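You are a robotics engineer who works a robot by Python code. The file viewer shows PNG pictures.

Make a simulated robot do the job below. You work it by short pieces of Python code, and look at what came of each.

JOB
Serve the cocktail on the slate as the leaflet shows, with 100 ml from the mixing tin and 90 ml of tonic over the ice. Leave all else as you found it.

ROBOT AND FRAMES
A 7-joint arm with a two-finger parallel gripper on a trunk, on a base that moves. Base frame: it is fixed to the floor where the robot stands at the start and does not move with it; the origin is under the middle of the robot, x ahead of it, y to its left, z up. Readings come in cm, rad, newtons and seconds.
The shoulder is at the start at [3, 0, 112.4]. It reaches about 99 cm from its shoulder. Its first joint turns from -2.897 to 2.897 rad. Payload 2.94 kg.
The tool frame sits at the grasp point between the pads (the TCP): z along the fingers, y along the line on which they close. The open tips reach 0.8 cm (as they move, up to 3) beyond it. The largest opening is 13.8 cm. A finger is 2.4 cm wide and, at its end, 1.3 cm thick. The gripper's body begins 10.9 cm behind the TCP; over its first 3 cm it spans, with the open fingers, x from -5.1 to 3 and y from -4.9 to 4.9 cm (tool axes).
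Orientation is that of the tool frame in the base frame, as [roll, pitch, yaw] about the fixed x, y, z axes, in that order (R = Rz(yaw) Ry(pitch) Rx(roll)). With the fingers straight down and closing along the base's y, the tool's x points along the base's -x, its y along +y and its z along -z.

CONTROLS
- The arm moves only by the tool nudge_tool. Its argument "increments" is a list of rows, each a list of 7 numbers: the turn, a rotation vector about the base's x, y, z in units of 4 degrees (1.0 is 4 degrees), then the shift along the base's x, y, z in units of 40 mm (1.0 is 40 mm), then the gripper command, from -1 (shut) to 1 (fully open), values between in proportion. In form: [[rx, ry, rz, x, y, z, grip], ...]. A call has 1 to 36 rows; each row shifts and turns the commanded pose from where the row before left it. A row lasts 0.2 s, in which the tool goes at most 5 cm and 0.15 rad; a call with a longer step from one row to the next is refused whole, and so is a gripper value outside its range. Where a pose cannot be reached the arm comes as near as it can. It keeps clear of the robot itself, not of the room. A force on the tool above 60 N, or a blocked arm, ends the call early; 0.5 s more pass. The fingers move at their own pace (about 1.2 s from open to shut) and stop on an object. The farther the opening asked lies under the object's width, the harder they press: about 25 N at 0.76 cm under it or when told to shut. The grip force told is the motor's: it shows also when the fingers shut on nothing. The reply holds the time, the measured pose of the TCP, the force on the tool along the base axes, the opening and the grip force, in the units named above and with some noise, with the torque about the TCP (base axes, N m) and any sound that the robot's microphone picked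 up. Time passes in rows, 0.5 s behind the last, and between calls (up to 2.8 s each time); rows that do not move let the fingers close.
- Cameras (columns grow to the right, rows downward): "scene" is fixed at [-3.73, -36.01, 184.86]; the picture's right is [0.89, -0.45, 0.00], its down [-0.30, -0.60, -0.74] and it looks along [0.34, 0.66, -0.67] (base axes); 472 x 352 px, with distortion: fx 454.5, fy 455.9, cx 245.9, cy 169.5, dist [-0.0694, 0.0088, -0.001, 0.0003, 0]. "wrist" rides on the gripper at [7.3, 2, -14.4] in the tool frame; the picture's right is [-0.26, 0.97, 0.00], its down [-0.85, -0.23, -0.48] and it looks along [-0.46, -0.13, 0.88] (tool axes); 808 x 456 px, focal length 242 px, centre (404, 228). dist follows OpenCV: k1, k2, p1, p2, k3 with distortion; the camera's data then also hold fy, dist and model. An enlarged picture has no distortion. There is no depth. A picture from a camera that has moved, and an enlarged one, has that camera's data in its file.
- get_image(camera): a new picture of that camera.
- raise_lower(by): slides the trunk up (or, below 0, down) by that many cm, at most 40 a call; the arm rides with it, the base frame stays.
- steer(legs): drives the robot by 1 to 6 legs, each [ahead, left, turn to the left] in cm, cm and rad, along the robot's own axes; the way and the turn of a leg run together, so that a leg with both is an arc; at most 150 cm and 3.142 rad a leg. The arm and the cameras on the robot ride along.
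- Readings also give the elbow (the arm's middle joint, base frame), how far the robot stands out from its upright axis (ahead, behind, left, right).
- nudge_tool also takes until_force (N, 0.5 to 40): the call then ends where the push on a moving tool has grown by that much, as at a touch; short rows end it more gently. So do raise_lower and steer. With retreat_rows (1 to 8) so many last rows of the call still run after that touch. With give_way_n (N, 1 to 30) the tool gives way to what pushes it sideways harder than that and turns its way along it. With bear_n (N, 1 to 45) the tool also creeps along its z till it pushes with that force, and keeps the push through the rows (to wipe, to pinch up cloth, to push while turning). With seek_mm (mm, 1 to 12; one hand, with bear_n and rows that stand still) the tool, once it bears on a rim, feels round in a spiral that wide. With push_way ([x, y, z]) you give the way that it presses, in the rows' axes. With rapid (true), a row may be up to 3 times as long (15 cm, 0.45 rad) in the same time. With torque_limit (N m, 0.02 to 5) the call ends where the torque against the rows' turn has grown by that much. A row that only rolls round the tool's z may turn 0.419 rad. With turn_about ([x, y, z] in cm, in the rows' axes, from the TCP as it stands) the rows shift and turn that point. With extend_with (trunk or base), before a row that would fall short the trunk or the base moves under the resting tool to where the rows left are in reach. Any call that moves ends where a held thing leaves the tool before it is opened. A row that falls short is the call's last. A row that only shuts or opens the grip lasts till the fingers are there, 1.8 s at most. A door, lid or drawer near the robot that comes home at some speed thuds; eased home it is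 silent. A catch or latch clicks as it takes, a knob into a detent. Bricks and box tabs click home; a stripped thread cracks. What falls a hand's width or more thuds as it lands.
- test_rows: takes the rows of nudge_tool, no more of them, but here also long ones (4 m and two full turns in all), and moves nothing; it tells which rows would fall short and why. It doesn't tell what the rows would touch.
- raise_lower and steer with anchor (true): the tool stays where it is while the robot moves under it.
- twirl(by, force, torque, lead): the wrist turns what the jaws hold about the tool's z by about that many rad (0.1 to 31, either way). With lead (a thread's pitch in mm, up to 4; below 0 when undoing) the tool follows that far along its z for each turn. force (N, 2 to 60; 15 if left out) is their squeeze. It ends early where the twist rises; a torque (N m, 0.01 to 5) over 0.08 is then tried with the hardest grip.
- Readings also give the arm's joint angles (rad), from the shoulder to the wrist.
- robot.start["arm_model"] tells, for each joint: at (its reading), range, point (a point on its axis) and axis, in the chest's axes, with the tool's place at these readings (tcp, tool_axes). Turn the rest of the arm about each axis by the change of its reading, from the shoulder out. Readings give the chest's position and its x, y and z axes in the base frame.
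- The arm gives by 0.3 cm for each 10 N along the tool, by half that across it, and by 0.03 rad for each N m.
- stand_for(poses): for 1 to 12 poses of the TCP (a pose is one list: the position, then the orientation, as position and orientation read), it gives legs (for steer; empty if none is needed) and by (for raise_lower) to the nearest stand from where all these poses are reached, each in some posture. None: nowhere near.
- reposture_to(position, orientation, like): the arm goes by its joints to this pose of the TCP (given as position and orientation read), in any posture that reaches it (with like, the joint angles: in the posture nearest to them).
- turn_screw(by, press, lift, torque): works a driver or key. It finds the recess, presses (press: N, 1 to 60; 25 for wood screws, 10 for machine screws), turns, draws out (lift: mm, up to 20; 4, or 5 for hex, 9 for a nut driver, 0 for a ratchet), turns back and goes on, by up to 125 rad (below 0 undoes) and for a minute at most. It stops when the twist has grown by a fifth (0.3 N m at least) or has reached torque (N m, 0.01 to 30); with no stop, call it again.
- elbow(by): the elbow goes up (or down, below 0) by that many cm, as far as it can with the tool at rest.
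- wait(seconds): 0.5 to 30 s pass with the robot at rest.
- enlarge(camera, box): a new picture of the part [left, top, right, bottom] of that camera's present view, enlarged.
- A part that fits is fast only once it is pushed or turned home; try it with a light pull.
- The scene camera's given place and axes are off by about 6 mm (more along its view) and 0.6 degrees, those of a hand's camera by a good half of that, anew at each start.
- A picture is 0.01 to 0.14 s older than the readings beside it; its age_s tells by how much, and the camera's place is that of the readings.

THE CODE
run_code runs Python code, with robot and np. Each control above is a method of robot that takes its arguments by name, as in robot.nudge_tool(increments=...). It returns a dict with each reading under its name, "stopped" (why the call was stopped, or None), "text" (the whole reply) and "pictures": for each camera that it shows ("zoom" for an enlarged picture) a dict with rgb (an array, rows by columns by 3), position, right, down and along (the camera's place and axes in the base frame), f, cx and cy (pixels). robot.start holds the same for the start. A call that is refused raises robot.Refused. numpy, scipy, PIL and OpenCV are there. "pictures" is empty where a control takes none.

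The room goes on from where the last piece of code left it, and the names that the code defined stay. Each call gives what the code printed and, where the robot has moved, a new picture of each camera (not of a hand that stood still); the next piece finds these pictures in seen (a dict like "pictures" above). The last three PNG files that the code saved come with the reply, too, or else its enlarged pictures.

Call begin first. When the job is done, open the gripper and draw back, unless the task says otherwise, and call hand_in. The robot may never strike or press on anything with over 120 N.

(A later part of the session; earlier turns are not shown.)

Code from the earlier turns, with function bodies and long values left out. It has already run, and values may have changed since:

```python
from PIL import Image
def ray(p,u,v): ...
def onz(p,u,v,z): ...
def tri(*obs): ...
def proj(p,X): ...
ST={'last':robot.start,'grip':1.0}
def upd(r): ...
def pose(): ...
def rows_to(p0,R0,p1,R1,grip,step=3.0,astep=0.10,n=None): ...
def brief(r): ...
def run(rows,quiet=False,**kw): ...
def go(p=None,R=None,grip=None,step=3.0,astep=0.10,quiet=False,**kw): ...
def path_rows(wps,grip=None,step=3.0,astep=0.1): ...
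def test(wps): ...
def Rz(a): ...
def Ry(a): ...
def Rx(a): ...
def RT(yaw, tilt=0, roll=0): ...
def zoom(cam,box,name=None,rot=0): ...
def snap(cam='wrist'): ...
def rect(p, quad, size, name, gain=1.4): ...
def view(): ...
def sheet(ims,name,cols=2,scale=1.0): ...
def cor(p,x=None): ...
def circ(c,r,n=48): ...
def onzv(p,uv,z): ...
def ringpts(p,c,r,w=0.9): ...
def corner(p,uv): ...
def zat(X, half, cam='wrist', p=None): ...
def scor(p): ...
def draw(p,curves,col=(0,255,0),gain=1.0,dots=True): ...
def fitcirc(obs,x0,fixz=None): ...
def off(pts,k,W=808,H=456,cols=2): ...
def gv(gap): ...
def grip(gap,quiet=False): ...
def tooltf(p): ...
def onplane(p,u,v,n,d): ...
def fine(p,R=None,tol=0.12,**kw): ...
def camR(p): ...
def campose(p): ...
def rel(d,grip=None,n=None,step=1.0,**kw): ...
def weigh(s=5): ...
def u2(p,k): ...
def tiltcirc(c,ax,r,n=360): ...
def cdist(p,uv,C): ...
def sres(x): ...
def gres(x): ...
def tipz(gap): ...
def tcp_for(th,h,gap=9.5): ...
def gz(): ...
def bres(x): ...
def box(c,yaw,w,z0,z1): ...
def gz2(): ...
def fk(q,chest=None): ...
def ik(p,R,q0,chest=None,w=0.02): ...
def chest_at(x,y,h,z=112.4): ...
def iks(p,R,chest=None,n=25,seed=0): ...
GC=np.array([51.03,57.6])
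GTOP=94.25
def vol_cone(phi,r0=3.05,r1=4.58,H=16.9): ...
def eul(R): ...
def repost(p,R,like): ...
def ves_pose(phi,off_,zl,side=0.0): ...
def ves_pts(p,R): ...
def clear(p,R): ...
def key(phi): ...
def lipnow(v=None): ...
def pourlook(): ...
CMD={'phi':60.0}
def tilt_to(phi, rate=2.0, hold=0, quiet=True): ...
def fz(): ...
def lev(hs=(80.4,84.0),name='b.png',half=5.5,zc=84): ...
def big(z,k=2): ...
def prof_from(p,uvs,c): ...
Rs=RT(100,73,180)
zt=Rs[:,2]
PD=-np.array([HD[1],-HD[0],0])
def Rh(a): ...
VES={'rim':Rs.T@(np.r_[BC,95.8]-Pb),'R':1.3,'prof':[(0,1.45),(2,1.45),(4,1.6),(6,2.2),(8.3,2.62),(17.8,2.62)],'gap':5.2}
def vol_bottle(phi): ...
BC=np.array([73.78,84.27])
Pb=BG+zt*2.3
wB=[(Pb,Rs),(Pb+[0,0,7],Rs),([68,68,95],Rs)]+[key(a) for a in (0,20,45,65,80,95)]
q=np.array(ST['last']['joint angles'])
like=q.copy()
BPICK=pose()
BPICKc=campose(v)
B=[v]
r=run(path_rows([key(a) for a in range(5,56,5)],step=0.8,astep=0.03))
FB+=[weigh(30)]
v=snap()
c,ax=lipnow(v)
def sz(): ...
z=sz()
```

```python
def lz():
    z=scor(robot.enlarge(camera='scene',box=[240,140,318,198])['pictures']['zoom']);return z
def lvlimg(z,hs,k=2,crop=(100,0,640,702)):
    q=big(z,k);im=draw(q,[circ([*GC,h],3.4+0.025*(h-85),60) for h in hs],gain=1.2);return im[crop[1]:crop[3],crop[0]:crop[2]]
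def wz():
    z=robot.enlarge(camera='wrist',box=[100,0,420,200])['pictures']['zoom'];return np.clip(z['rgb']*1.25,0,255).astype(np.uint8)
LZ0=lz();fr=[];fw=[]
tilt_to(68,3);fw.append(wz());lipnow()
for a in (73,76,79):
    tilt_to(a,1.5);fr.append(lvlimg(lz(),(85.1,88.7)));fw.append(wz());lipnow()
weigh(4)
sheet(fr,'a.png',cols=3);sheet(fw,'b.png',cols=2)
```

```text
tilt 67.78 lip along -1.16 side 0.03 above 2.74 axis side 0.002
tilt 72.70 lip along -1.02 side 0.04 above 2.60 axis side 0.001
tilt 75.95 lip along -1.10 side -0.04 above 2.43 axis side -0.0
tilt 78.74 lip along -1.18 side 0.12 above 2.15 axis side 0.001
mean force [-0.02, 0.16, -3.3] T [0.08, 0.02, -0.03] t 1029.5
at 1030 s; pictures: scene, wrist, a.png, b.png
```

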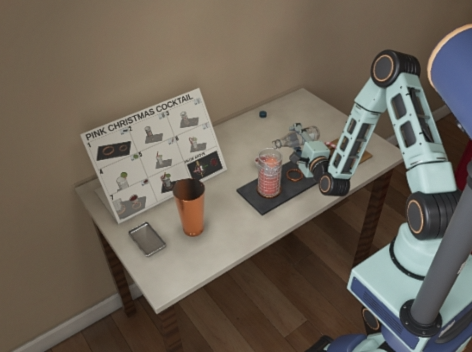

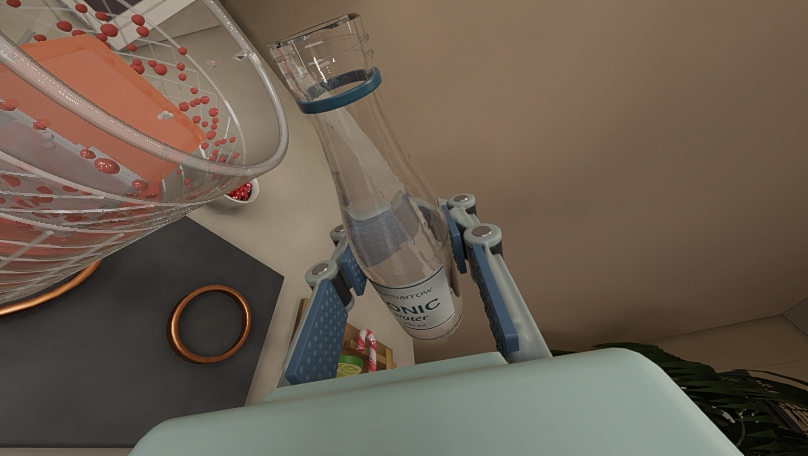

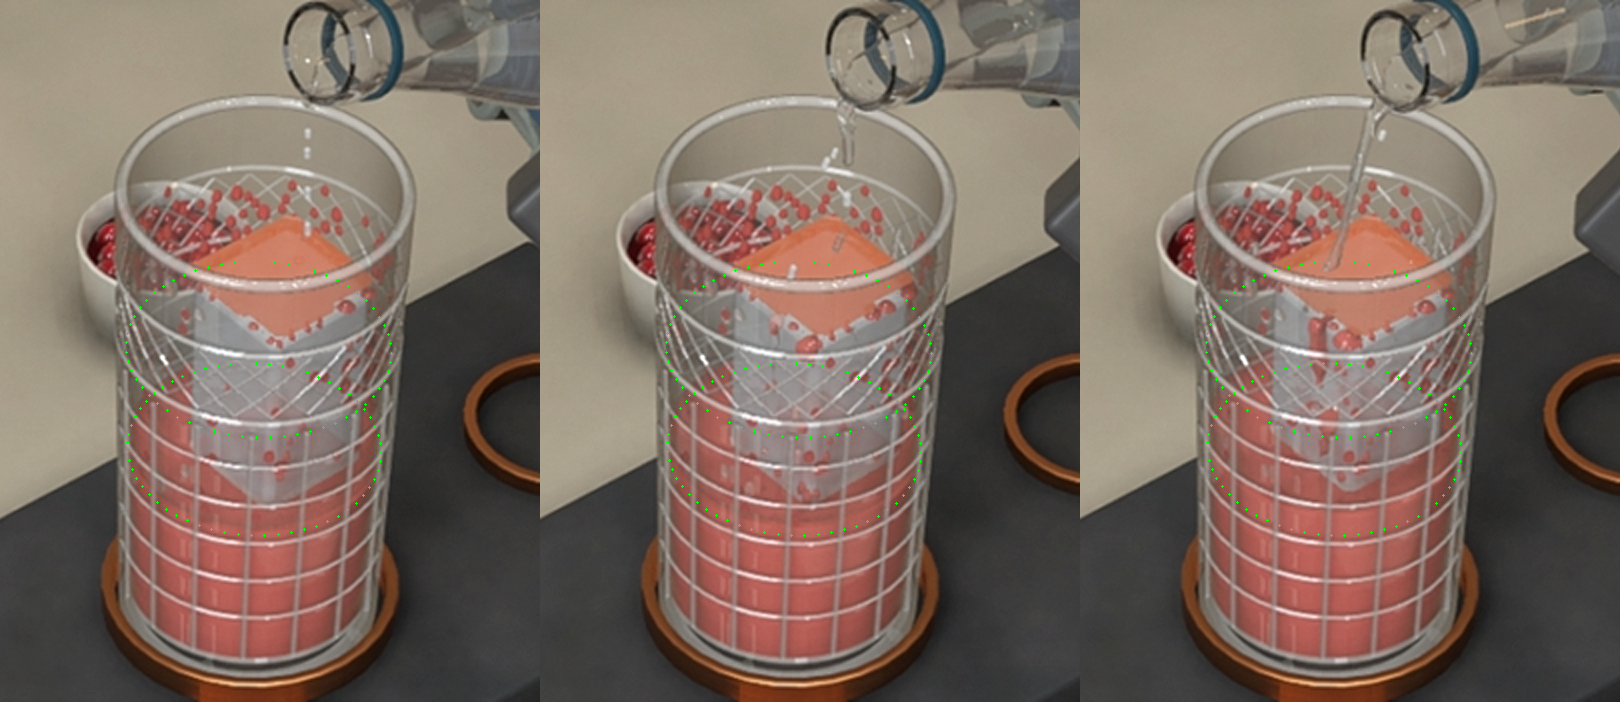

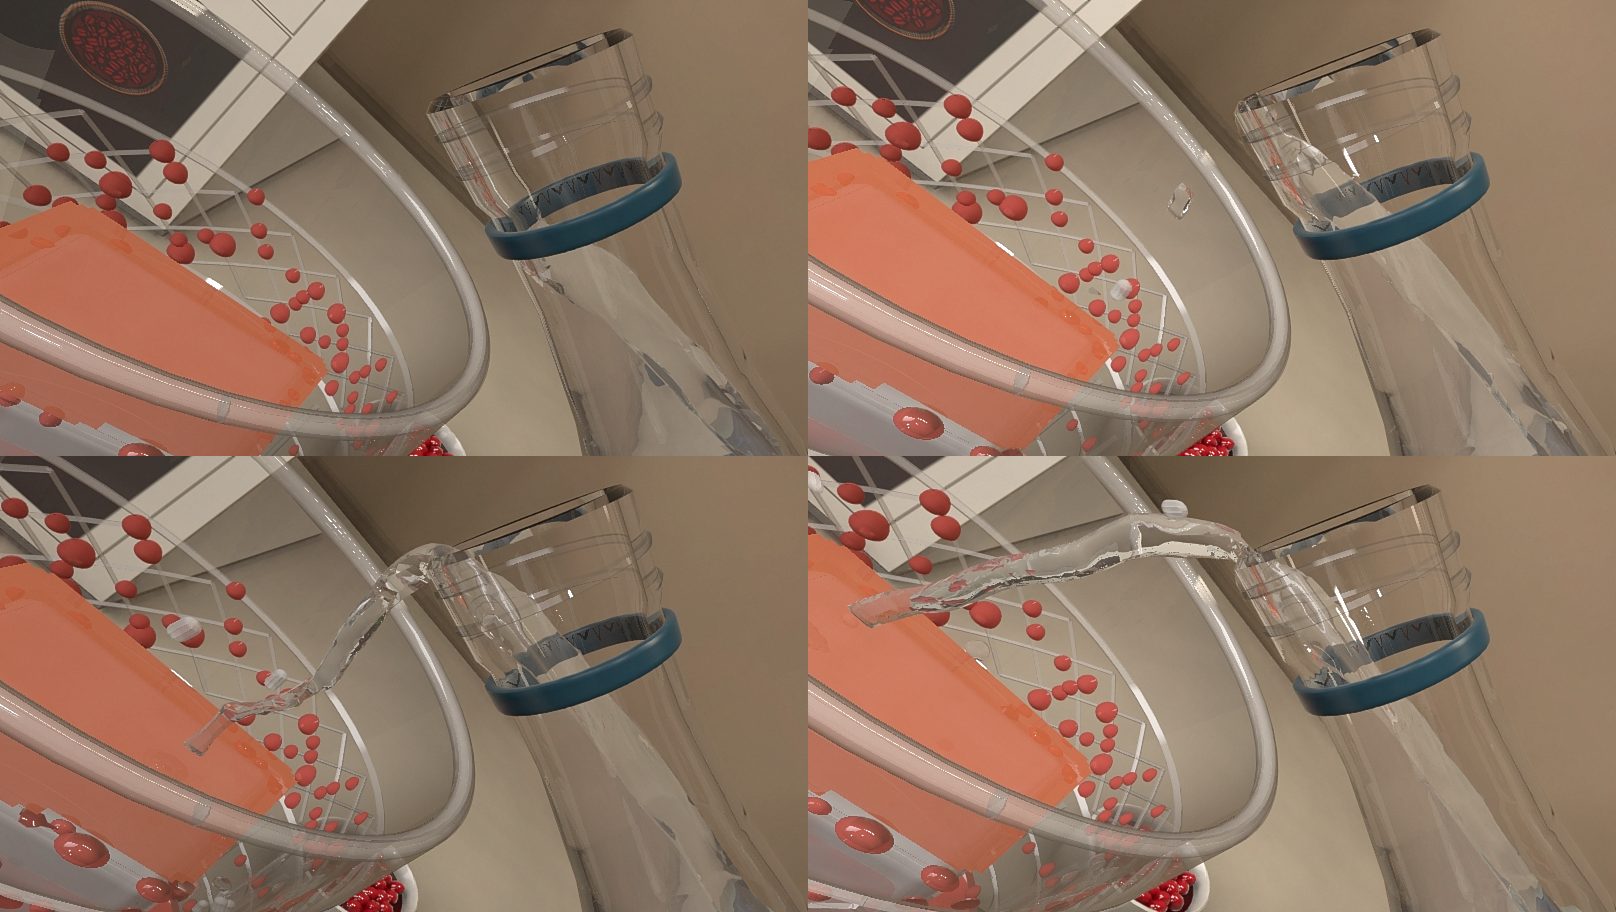

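```python
fr=[lvlimg(lz(),(85.1,86.5))]
tilt_to(81.5,1.0);lipnow();weigh(6);fr.append(lvlimg(lz(),(85.1,87.5)));f=weigh(20);LZ1=lz();fr.append(lvlimg(LZ1,(85.1,87.5)))
print('out g',(f[2]+3.6625)/0.00981)
sheet(fr,'a.png',cols=3)
```

```text
tilt 81.20 lip along -1.09 side -0.05 above 2.12 axis side 0.0
mean force [0.0, 0.05, -3.25] T [0.07, 0.04, -0.03] t 1041.8
mean force [-0.02, -0.05, -3.14] T [0.08, 0.03, 0.01] t 1062.2
out g 53.26197757390418
at 1062 s; pictures: scene, wrist, a.png
```

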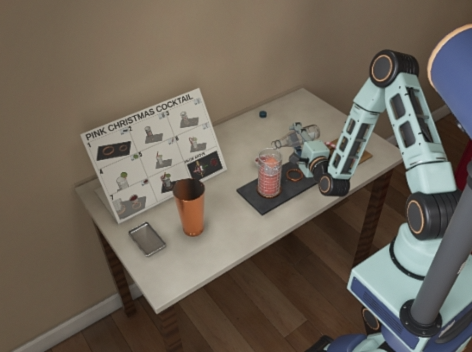

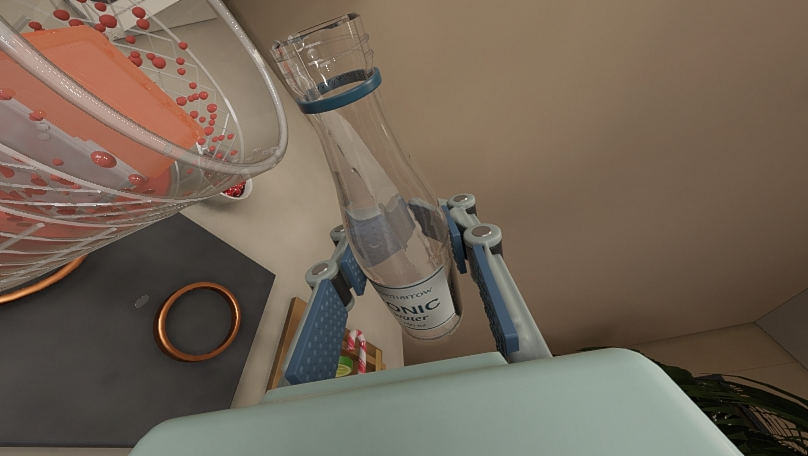

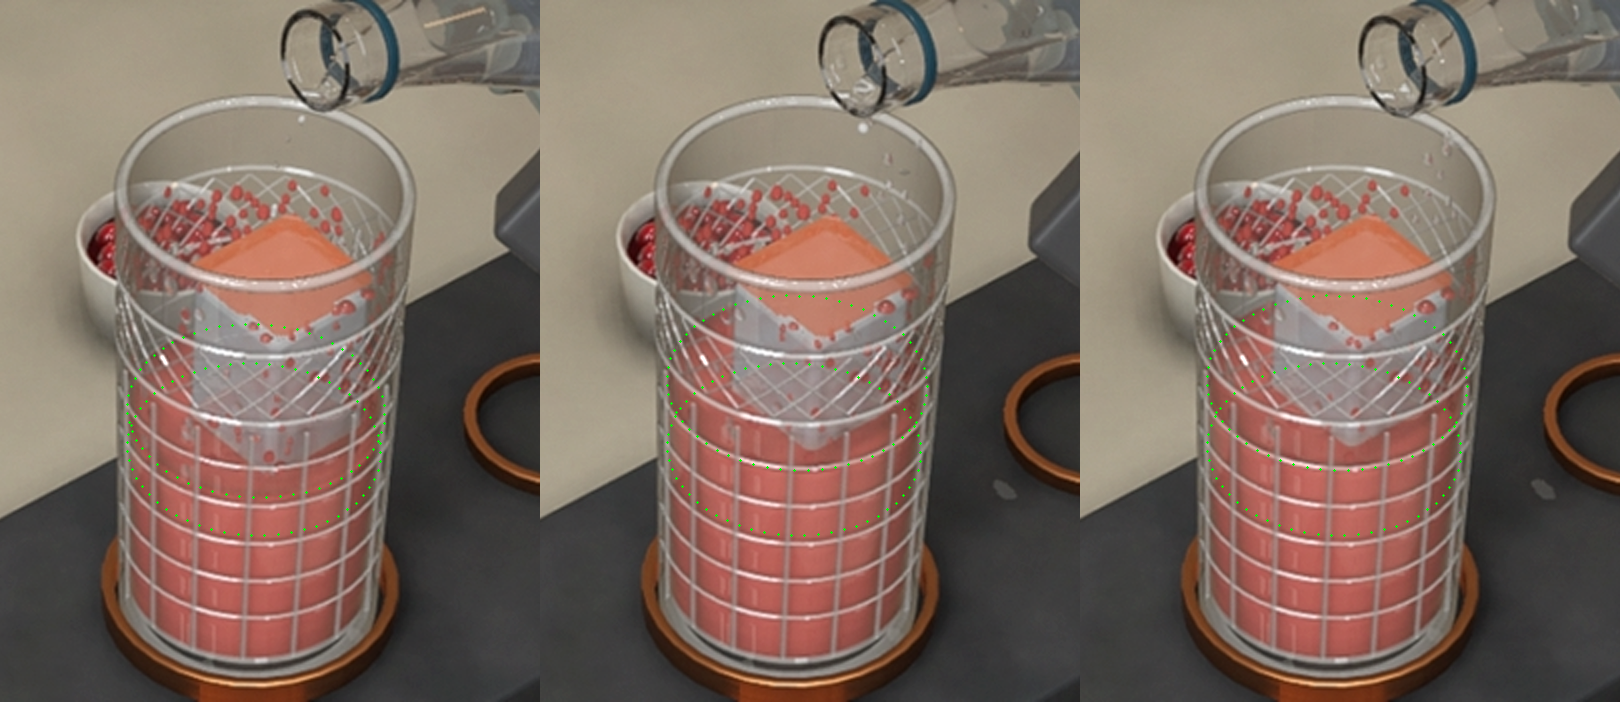

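```python
def tilt_rows(a0,a1,rate):
    n=max(1,int(np.ceil(abs(a1-a0)/(rate*0.2))));A=np.linspace(a0,a1,n+1);rows=[]
    for a,b in zip(A[:-1],A[1:]):
        p0,R0=key(a);p1,R1=key(b);rows+=rows_to(p0,R0,p1,R1,ST['grip'],n=1)
    return rows
Z6=[0,0,0,0,0,0,ST['grip']]
rows=tilt_rows(81.5,84.8,2.2)
for k in range(4):
    rows[k][3]+=PD[0]*0.6/4/4;rows[k][4]+=PD[1]*0.6/4/4
rows+=[Z6]*17+tilt_rows(84.8,72,8)
print(len(rows))
run(rows);CMD['phi']=72.0
fr=[lvlimg(lz(),(85.1,88.75))];f1=weigh(30);LZ2=lz();fr.append(lvlimg(LZ2,(85.1,88.75)));f2=weigh(30)
print('out g',((f1[2]+f2[2])/2+3.6625)/0.00981)
sheet([lvlimg(LZ0,(85.1,88.75))]+fr,'a.png',cols=3)
```

```text
33
t 1069.0 p [61.48, 61.68, 94.81] z [ 0.11  0.99 -0.09] y [0.3  0.06 0.95] F [0.1, 0.3, -3.4] T [0.08, 0.05, 0.02] gap 4.74 17.1 q [0.513, 1.004, 0.51, 2.335, 0.079, -1.639, 1.452]  
mean force [0.02, -0.02, -2.88] T [0.05, 0.06, -0.01] t 1099.2
mean force [0.02, 0.01, -2.82] T [0.07, 0.04, 0.01] t 1129.2
out g 82.82364933741086
at 1129 s; pictures: scene, wrist, a.png
```

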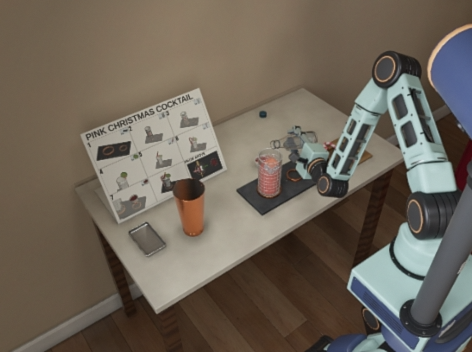

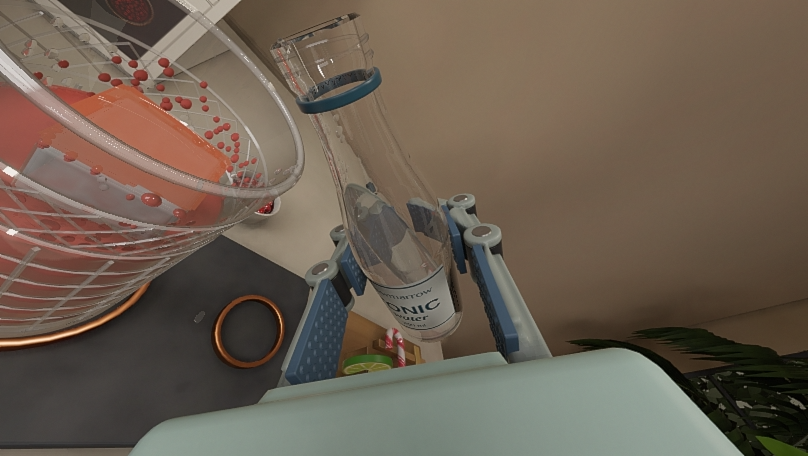

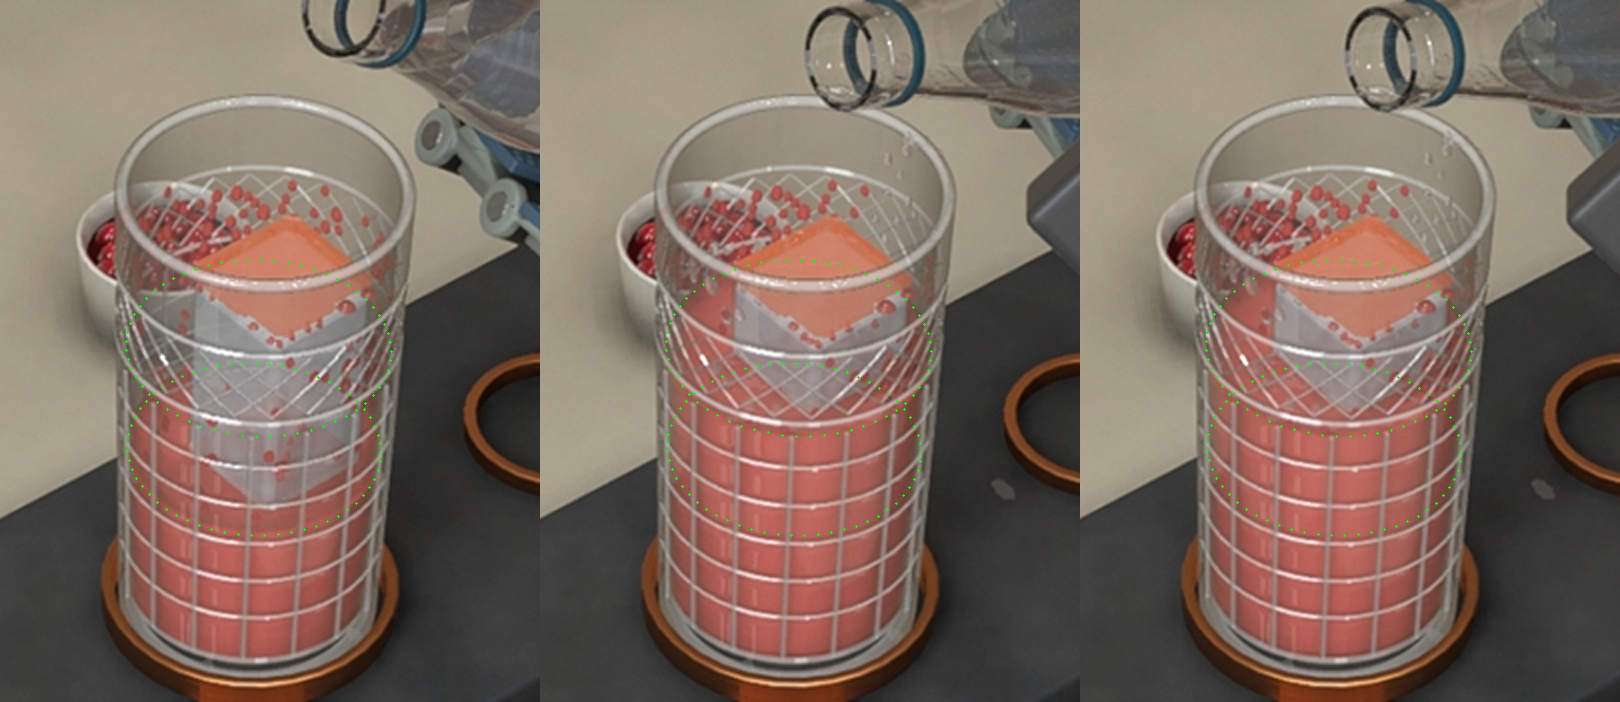

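```python
rows=tilt_rows(72,82,5)+[Z6]*5+tilt_rows(82,85.5,3)+[Z6]*7+tilt_rows(85.5,74,8)
print(len(rows))
run(rows);CMD['phi']=74.0
f1=weigh(30);LZ3=lz();f2=weigh(30)
print('out g',((f1[2]+f2[2])/2+3.6625)/0.00981)
sheet([lvlimg(a,(),k=4,crop=(400,500,800,1100)) for a in (LZ0,LZ1,LZ2,LZ3)],'a.png',cols=4)
```

```text
36
t 1136.6 p [61.68, 61.63, 94.98] z [ 0.11  0.99 -0.09] y [0.27 0.05 0.96] F [0.4, -0.1, -3.5] T [0.08, 0.08, -0.01] gap 4.74 17.1 q [0.504, 1.0, 0.501, 2.339, 0.08, -1.648, 1.431]  
mean force [-0.02, 0.01, -2.83] T [0.07, 0.04, -0.01] t 1166.8
mean force [-0.02, -0.02, -2.79] T [0.04, 0.07, 0.04] t 1196.8
out g 86.90112130479103
at 1197 s; pictures: scene, wrist, a.png
```

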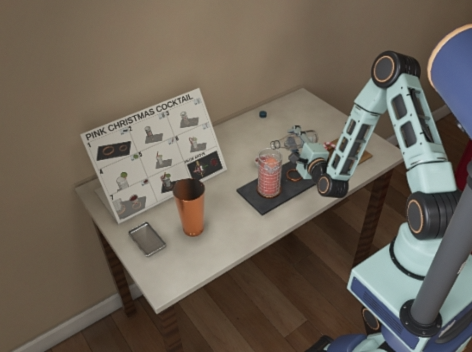

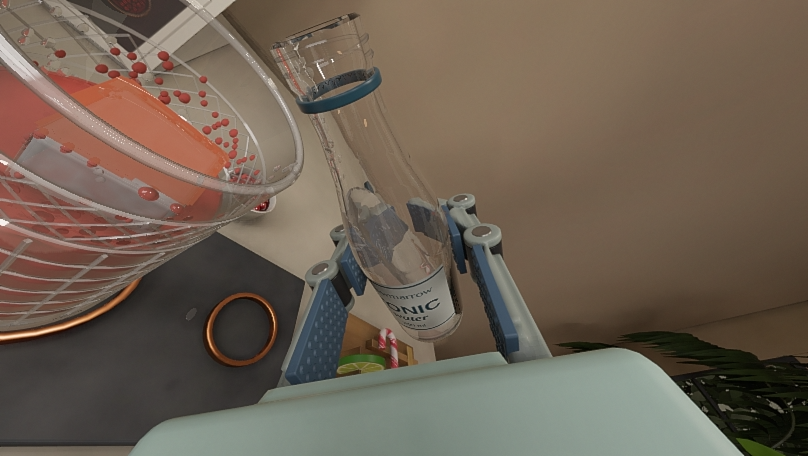

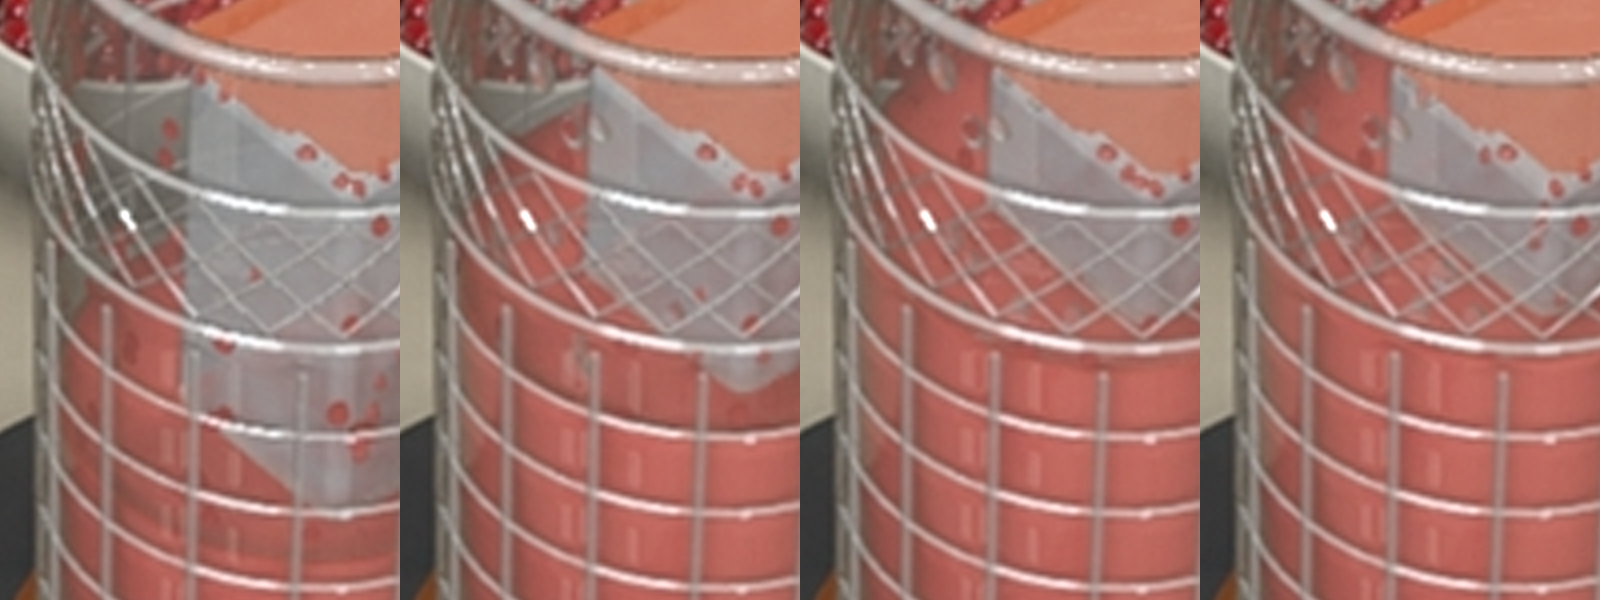

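```python
rows=tilt_rows(74,50,8)
for k in range(len(rows)):
    rows[k][3]-=PD[0]*0.6/4/len(rows);rows[k][4]-=PD[1]*0.6/4/len(rows)
run(rows+tilt_rows(50,0,12));CMD['phi']=0
f=[weigh(30) for _ in range(2)];print('out g',(np.mean(f,0)[2]+3.6625)/0.00981)
pp,RR=BPICK
run(path_rows([([68,68,95],Rs),(pp+[0,0,6],Rs),(pp+[0,0,2],Rs)],step=1.0))
fine(pp+[0,0,0.9],Rs,step=0.4)
r=rel([0,0,-1.3],step=0.12,until_force=3.5)
weigh(1)
```

```text
t 1204.3 p [63.77, 62.04, 94.47] z [-0.17  0.94 -0.29] y [0.98 0.17 0.  ] F [-0.2, -0.3, -4.0] T [0.08, -0.02, 0.01] gap 4.74 17.5 q [1.133, 1.037, 0.874, 2.349, -0.265, -0.981, 2.402]  
mean force [-0.06, 0.0, -2.85] T [0.08, 0.01, 0.01] t 1234.3
mean force [0.01, -0.03, -2.8] T [0.06, 0.01, 0.0] t 1264.3
out g 85.37206931702345
t 1271.1 p [73.48, 86.68, 87.13] z [-0.17  0.94 -0.29] y [ 0.98  0.17 -0.01] F [0.3, -1.3, -3.2] T [0.07, 0.01, -0.02] gap 4.74 17.4 q [0.939, 1.499, 0.955, 1.288, -0.604, -0.332, 2.548]  
t 1272.0 p [73.54, 86.47, 85.98] z [-0.17  0.94 -0.29] y [0.98 0.18 0.  ] F [-0.8, 0.2, -2.1] T [0.06, 0.02, 0.01] gap 4.74 17.5 q [0.93, 1.504, 0.932, 1.286, -0.627, -0.349, 2.573]  
t 1274.6 p [73.46, 86.31, 85.32] z [-0.17  0.94 -0.3 ] y [0.98 0.17 0.  ] F [-0.8, 0.0, 0.9] T [0.04, 0.03, 0.02] gap 4.74 17.2 q [0.929, 1.527, 0.937, 1.271, -0.641, -0.347, 2.571] STOP stopped in row 10: the force on the tool changed by as much as was asked; the commanded pose now lies on the row's line, as far along as the tool got
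mean force [0.08, 0.11, 0.09] T [0.04, 0.09, -0.03] t 1275.6
at 1276 s; pictures: scene, wrist
```

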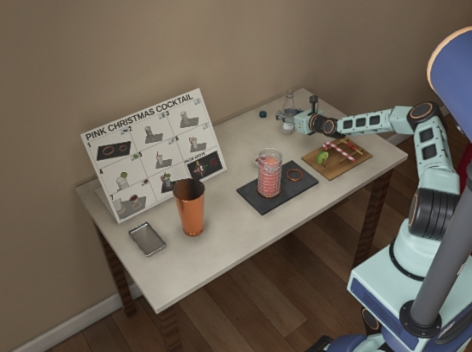

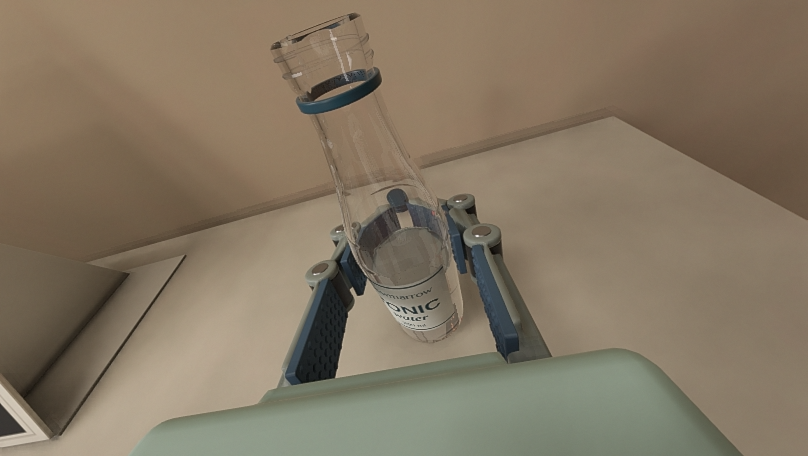

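```python
run([[0,0,0,0,0,0,gv(g)] for g in (4.6,5.4,6.5,8,9,9)],quiet=True)
go(Pb-zt*13,Rs,step=1.2)
v=view();z=big(zat([*BC,86],7))
Image.fromarray(draw(z,[circ([*BC,85.2],2.35,40),circ([*BC,78.1],2.6,40)],gain=1.4)).save('a.png')
go([75,68,110],Rs,step=2.5)
go([75,64,112],RT(100,73,110),step=2.5,quiet=True)
go([75,62,112],RT(100,73,10),step=2.5)
repost([76,54,110],RT(100,0),[0.2,0.2,0.0,1.7,0,1.3,-0.2])
```

```text
t 1280.5 p [75.52, 74.37, 88.68] z [-0.17  0.94 -0.29] y [0.98 0.17 0.  ] F [0.0, -1.0, -0.4] T [-0.04, -0.01, -0.02] gap 8.96 0.0 q [1.201, 1.321, 0.894, 1.794, -0.565, -0.557, 2.489]  
t 1283.3 p [74.84, 68.02, 110.02] z [-0.17  0.94 -0.29] y [ 0.98  0.17 -0.  ] F [0.1, -0.5, 0.2] T [0.01, -0.01, -0.03] gap 8.96 0.0 q [1.494, 0.808, 1.204, 2.094, -0.307, -0.374, 2.588]  
t 1290.3 p [74.76, 61.95, 111.84] z [-0.17  0.94 -0.29] y [-0.98 -0.13  0.17] F [1.0, -0.4, 0.3] T [-0.01, 0.03, 0.01] gap 8.96 0.0 q [1.187, 0.311, 0.621, 2.264, -0.878, -0.698, 0.527]  
target q [ 0.37  0.38 -0.05  1.5   0.02  1.27 -0.44] 9.305850459296768e-06
t 1293.5 p [76.02, 54.13, 110.07] z [ 0. -0. -1.] y [-0.98 -0.17 -0.  ] F [-0.2, 0.2, 1.3] T [-0.01, -0.01, 0.0] gap 8.96 0.0 q [0.379, 0.384, -0.035, 1.491, 0.012, 1.271, -0.436]  
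[67.29, 20.83, 144.3]
at 1293 s; pictures: scene, wrist, a.png
```

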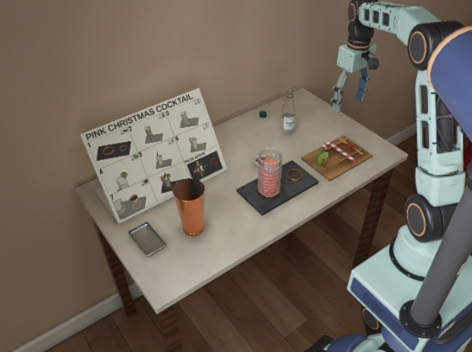

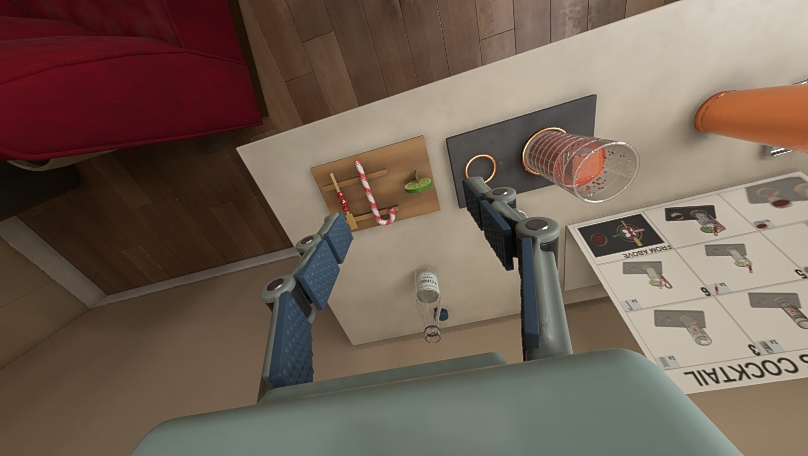

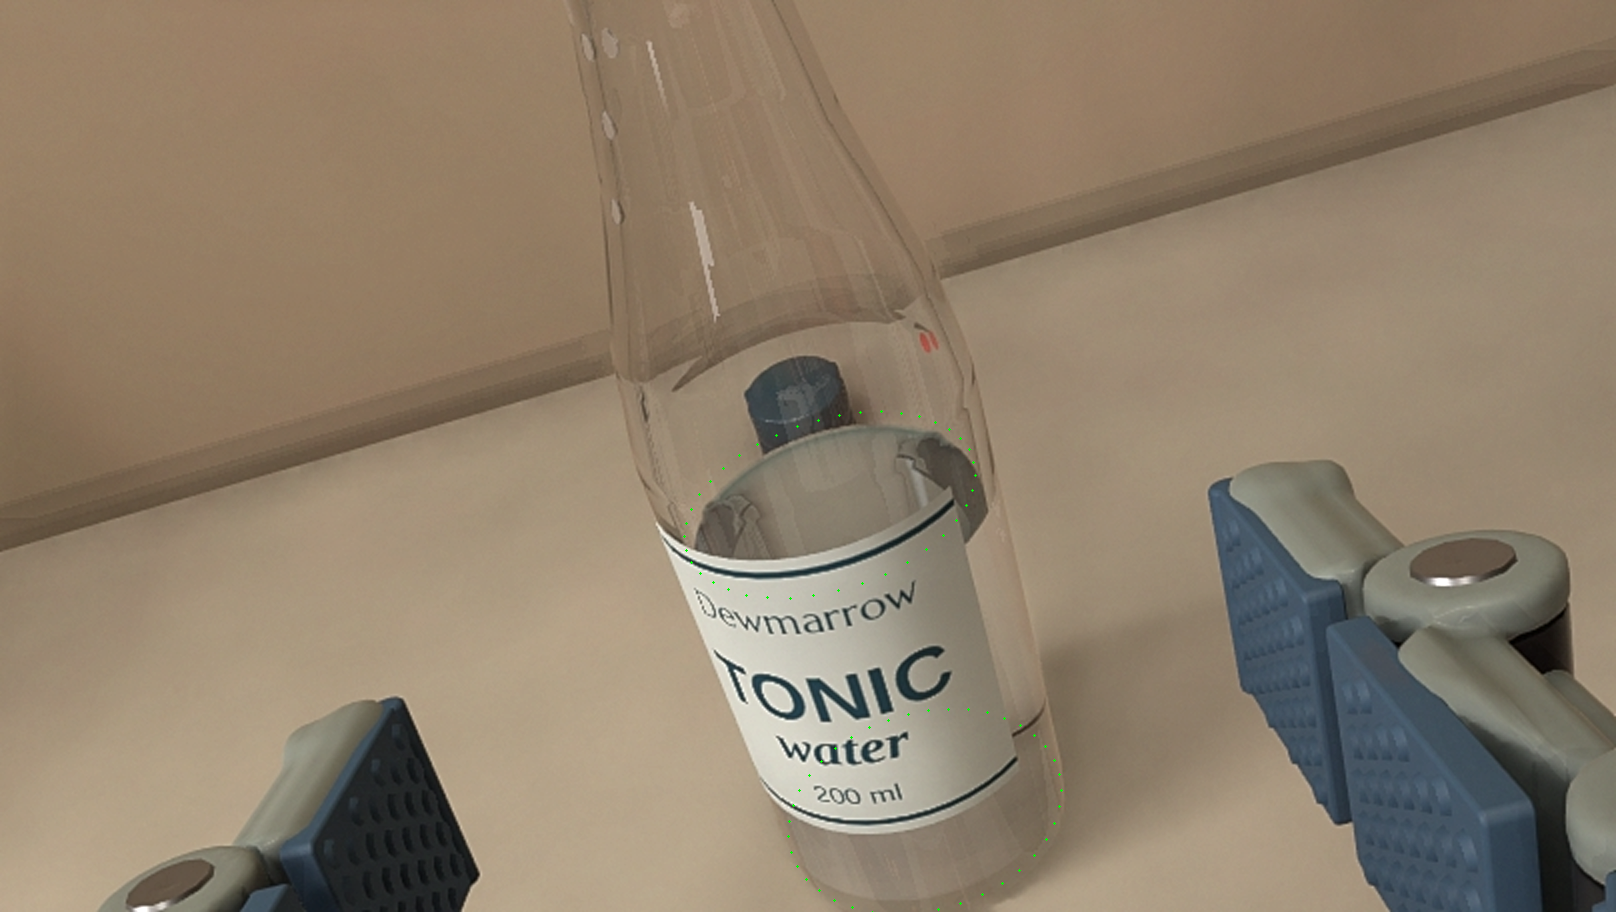

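```python
GA_=[];GLm=[];GFull=[]
for p,R in [([79,69,93],RT(101,0)),([80,56,90],RT(101,25)),([88,64,91],RT(185,15)),([74,62,93],RT(20,5))]:
    t=robot.test_rows(increments=[[float(x) for x in a] for a in path_rows([(p,R)],step=1000,astep=1.0)])
    if 'every row is in reach' not in t['text']:
        print(p,t['text']);continue
    go(p,R,grip=1.0,step=2);GFull.append(view());GA_.append(big(zat([83,63.5,81],9)));GLm.append(zat([75.5,62,82.5],3.8))
sheet(GLm,'a.png')
Image.fromarray(GA_[0]['rgb']).save('b.png');Image.fromarray(GA_[1]['rgb']).save('c.png')
```

```text
t 1296.3 p [78.95, 68.76, 93.17] z [-0.01  0.   -1.  ] y [-0.98 -0.19  0.01] F [0.2, -0.1, 0.8] T [0.04, -0.01, 0.0] gap 13.77 0.1 q [0.386, 0.991, -0.021, 0.932, 0.024, 1.216, -0.445]  
t 1298.6 p [80.01, 56.01, 89.86] z [-0.07  0.42 -0.91] y [-0.98 -0.19 -0.01] F [-0.8, 0.1, 0.0] T [0.04, 0.01, -0.02] gap 13.77 0.1 q [0.876, 0.569, 0.344, 1.995, 0.297, 0.258, -0.929]  
t 1302.5 p [87.97, 63.9, 90.63] z [-0.26 -0.03 -0.96] y [ 0.09 -1.    0.  ] F [0.9, 0.1, 0.7] T [0.0, 0.0, 0.02] gap 13.77 0.0 q [0.827, 1.154, 0.504, 0.799, -0.232, 1.388, -2.026]  
t 1309.1 p [73.99, 61.92, 93.1] z [ 0.08  0.03 -1.  ] y [-0.34  0.94  0.  ] F [0.3, 0.4, -0.4] T [0.02, -0.03, 0.0] gap 13.77 0.1 q [0.112, 0.738, -0.293, 1.45, 0.15, 0.935, 0.955]
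at 1310 s; pictures: scene, wrist, a.png, b.png, c.png
```

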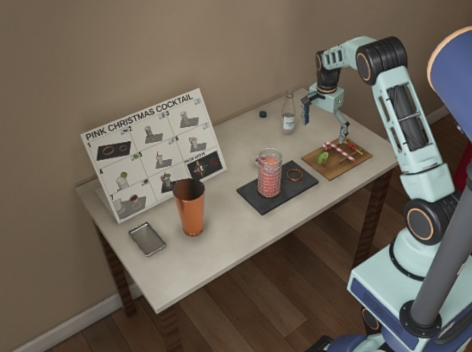

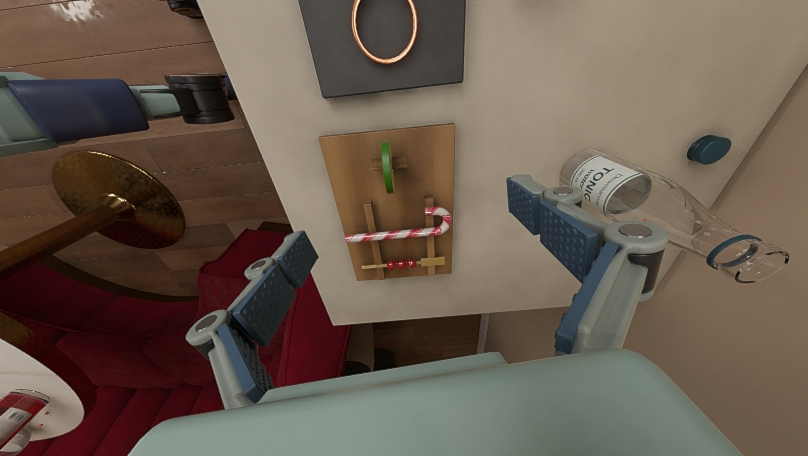

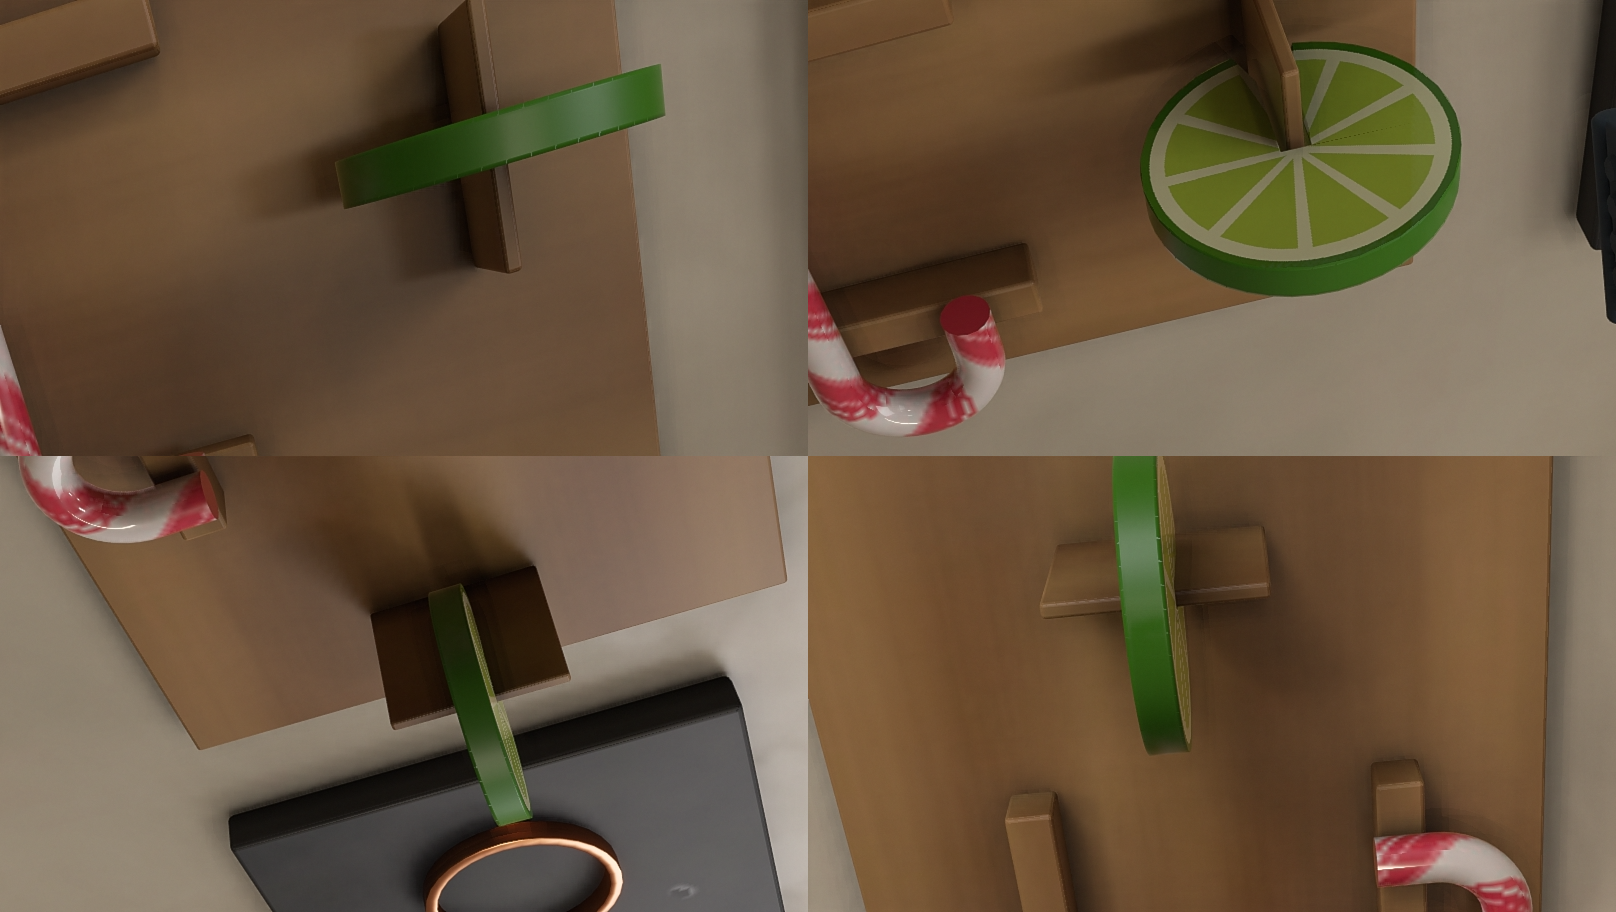

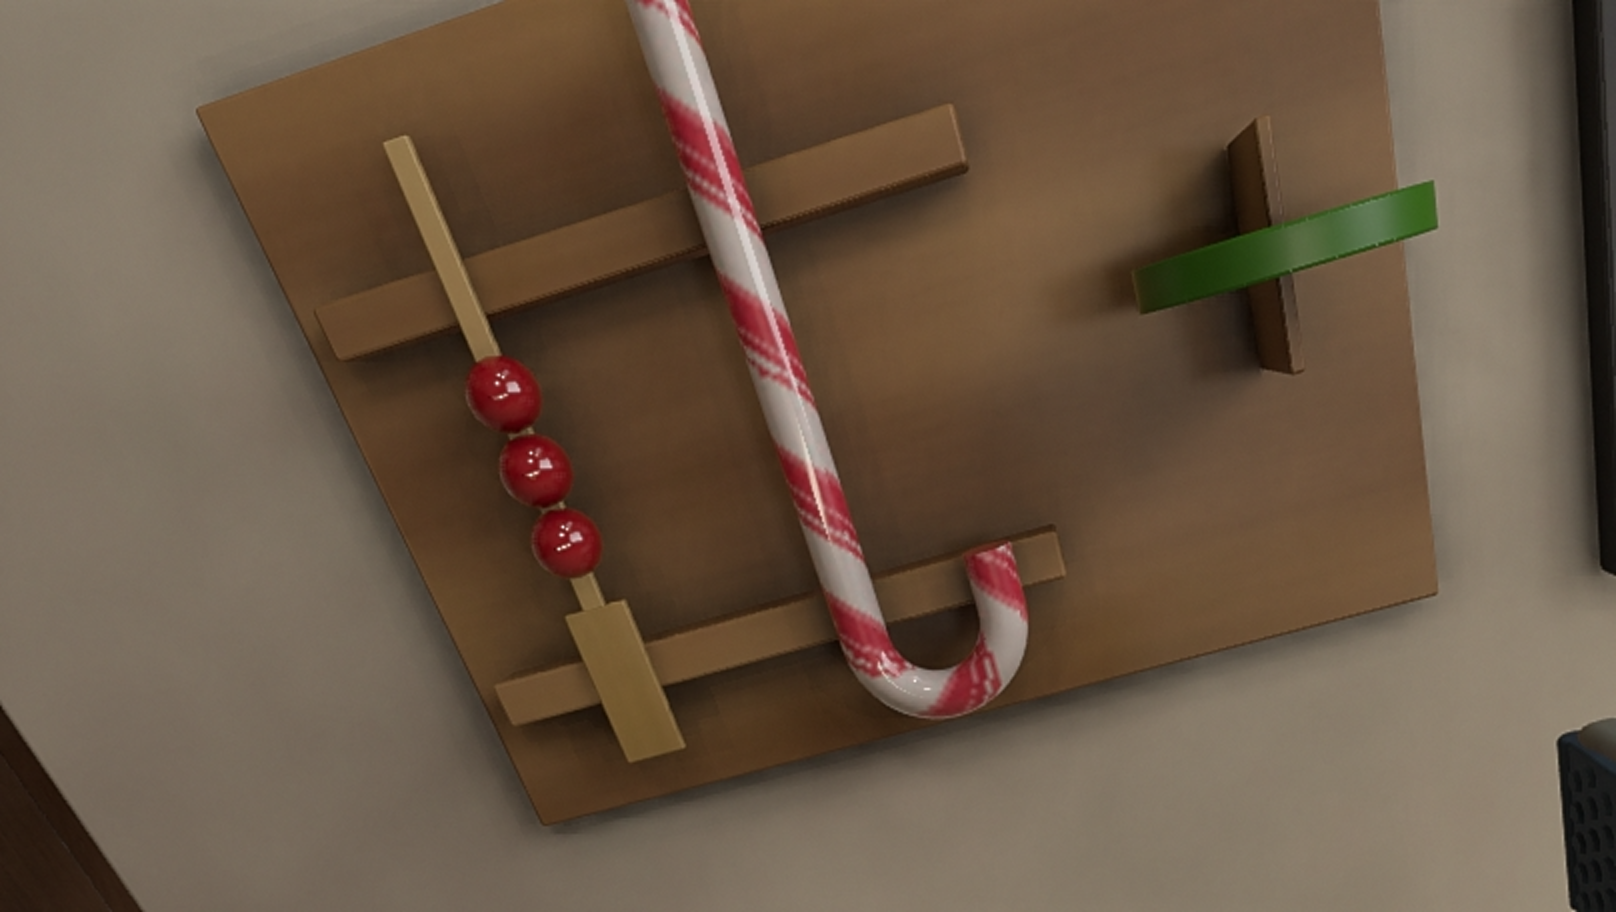

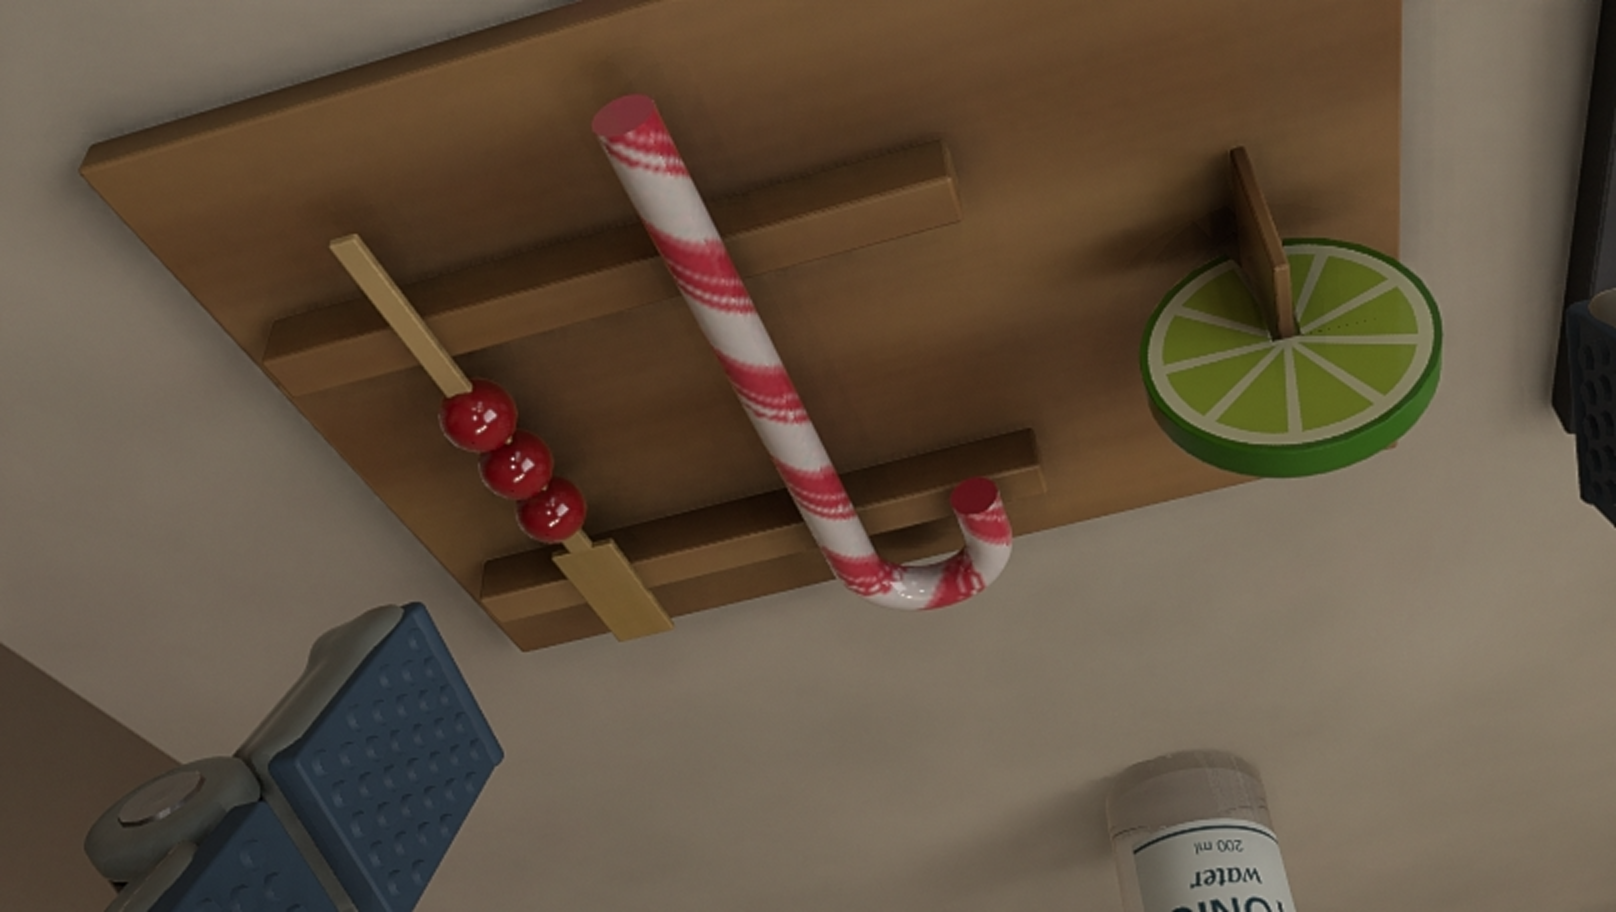

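```python
Image.fromarray(GA_[2]['rgb']).save('a.png');Image.fromarray(GA_[3]['rgb']).save('b.png')
```

```text
at 1310 s; pictures: a.png, b.png
```

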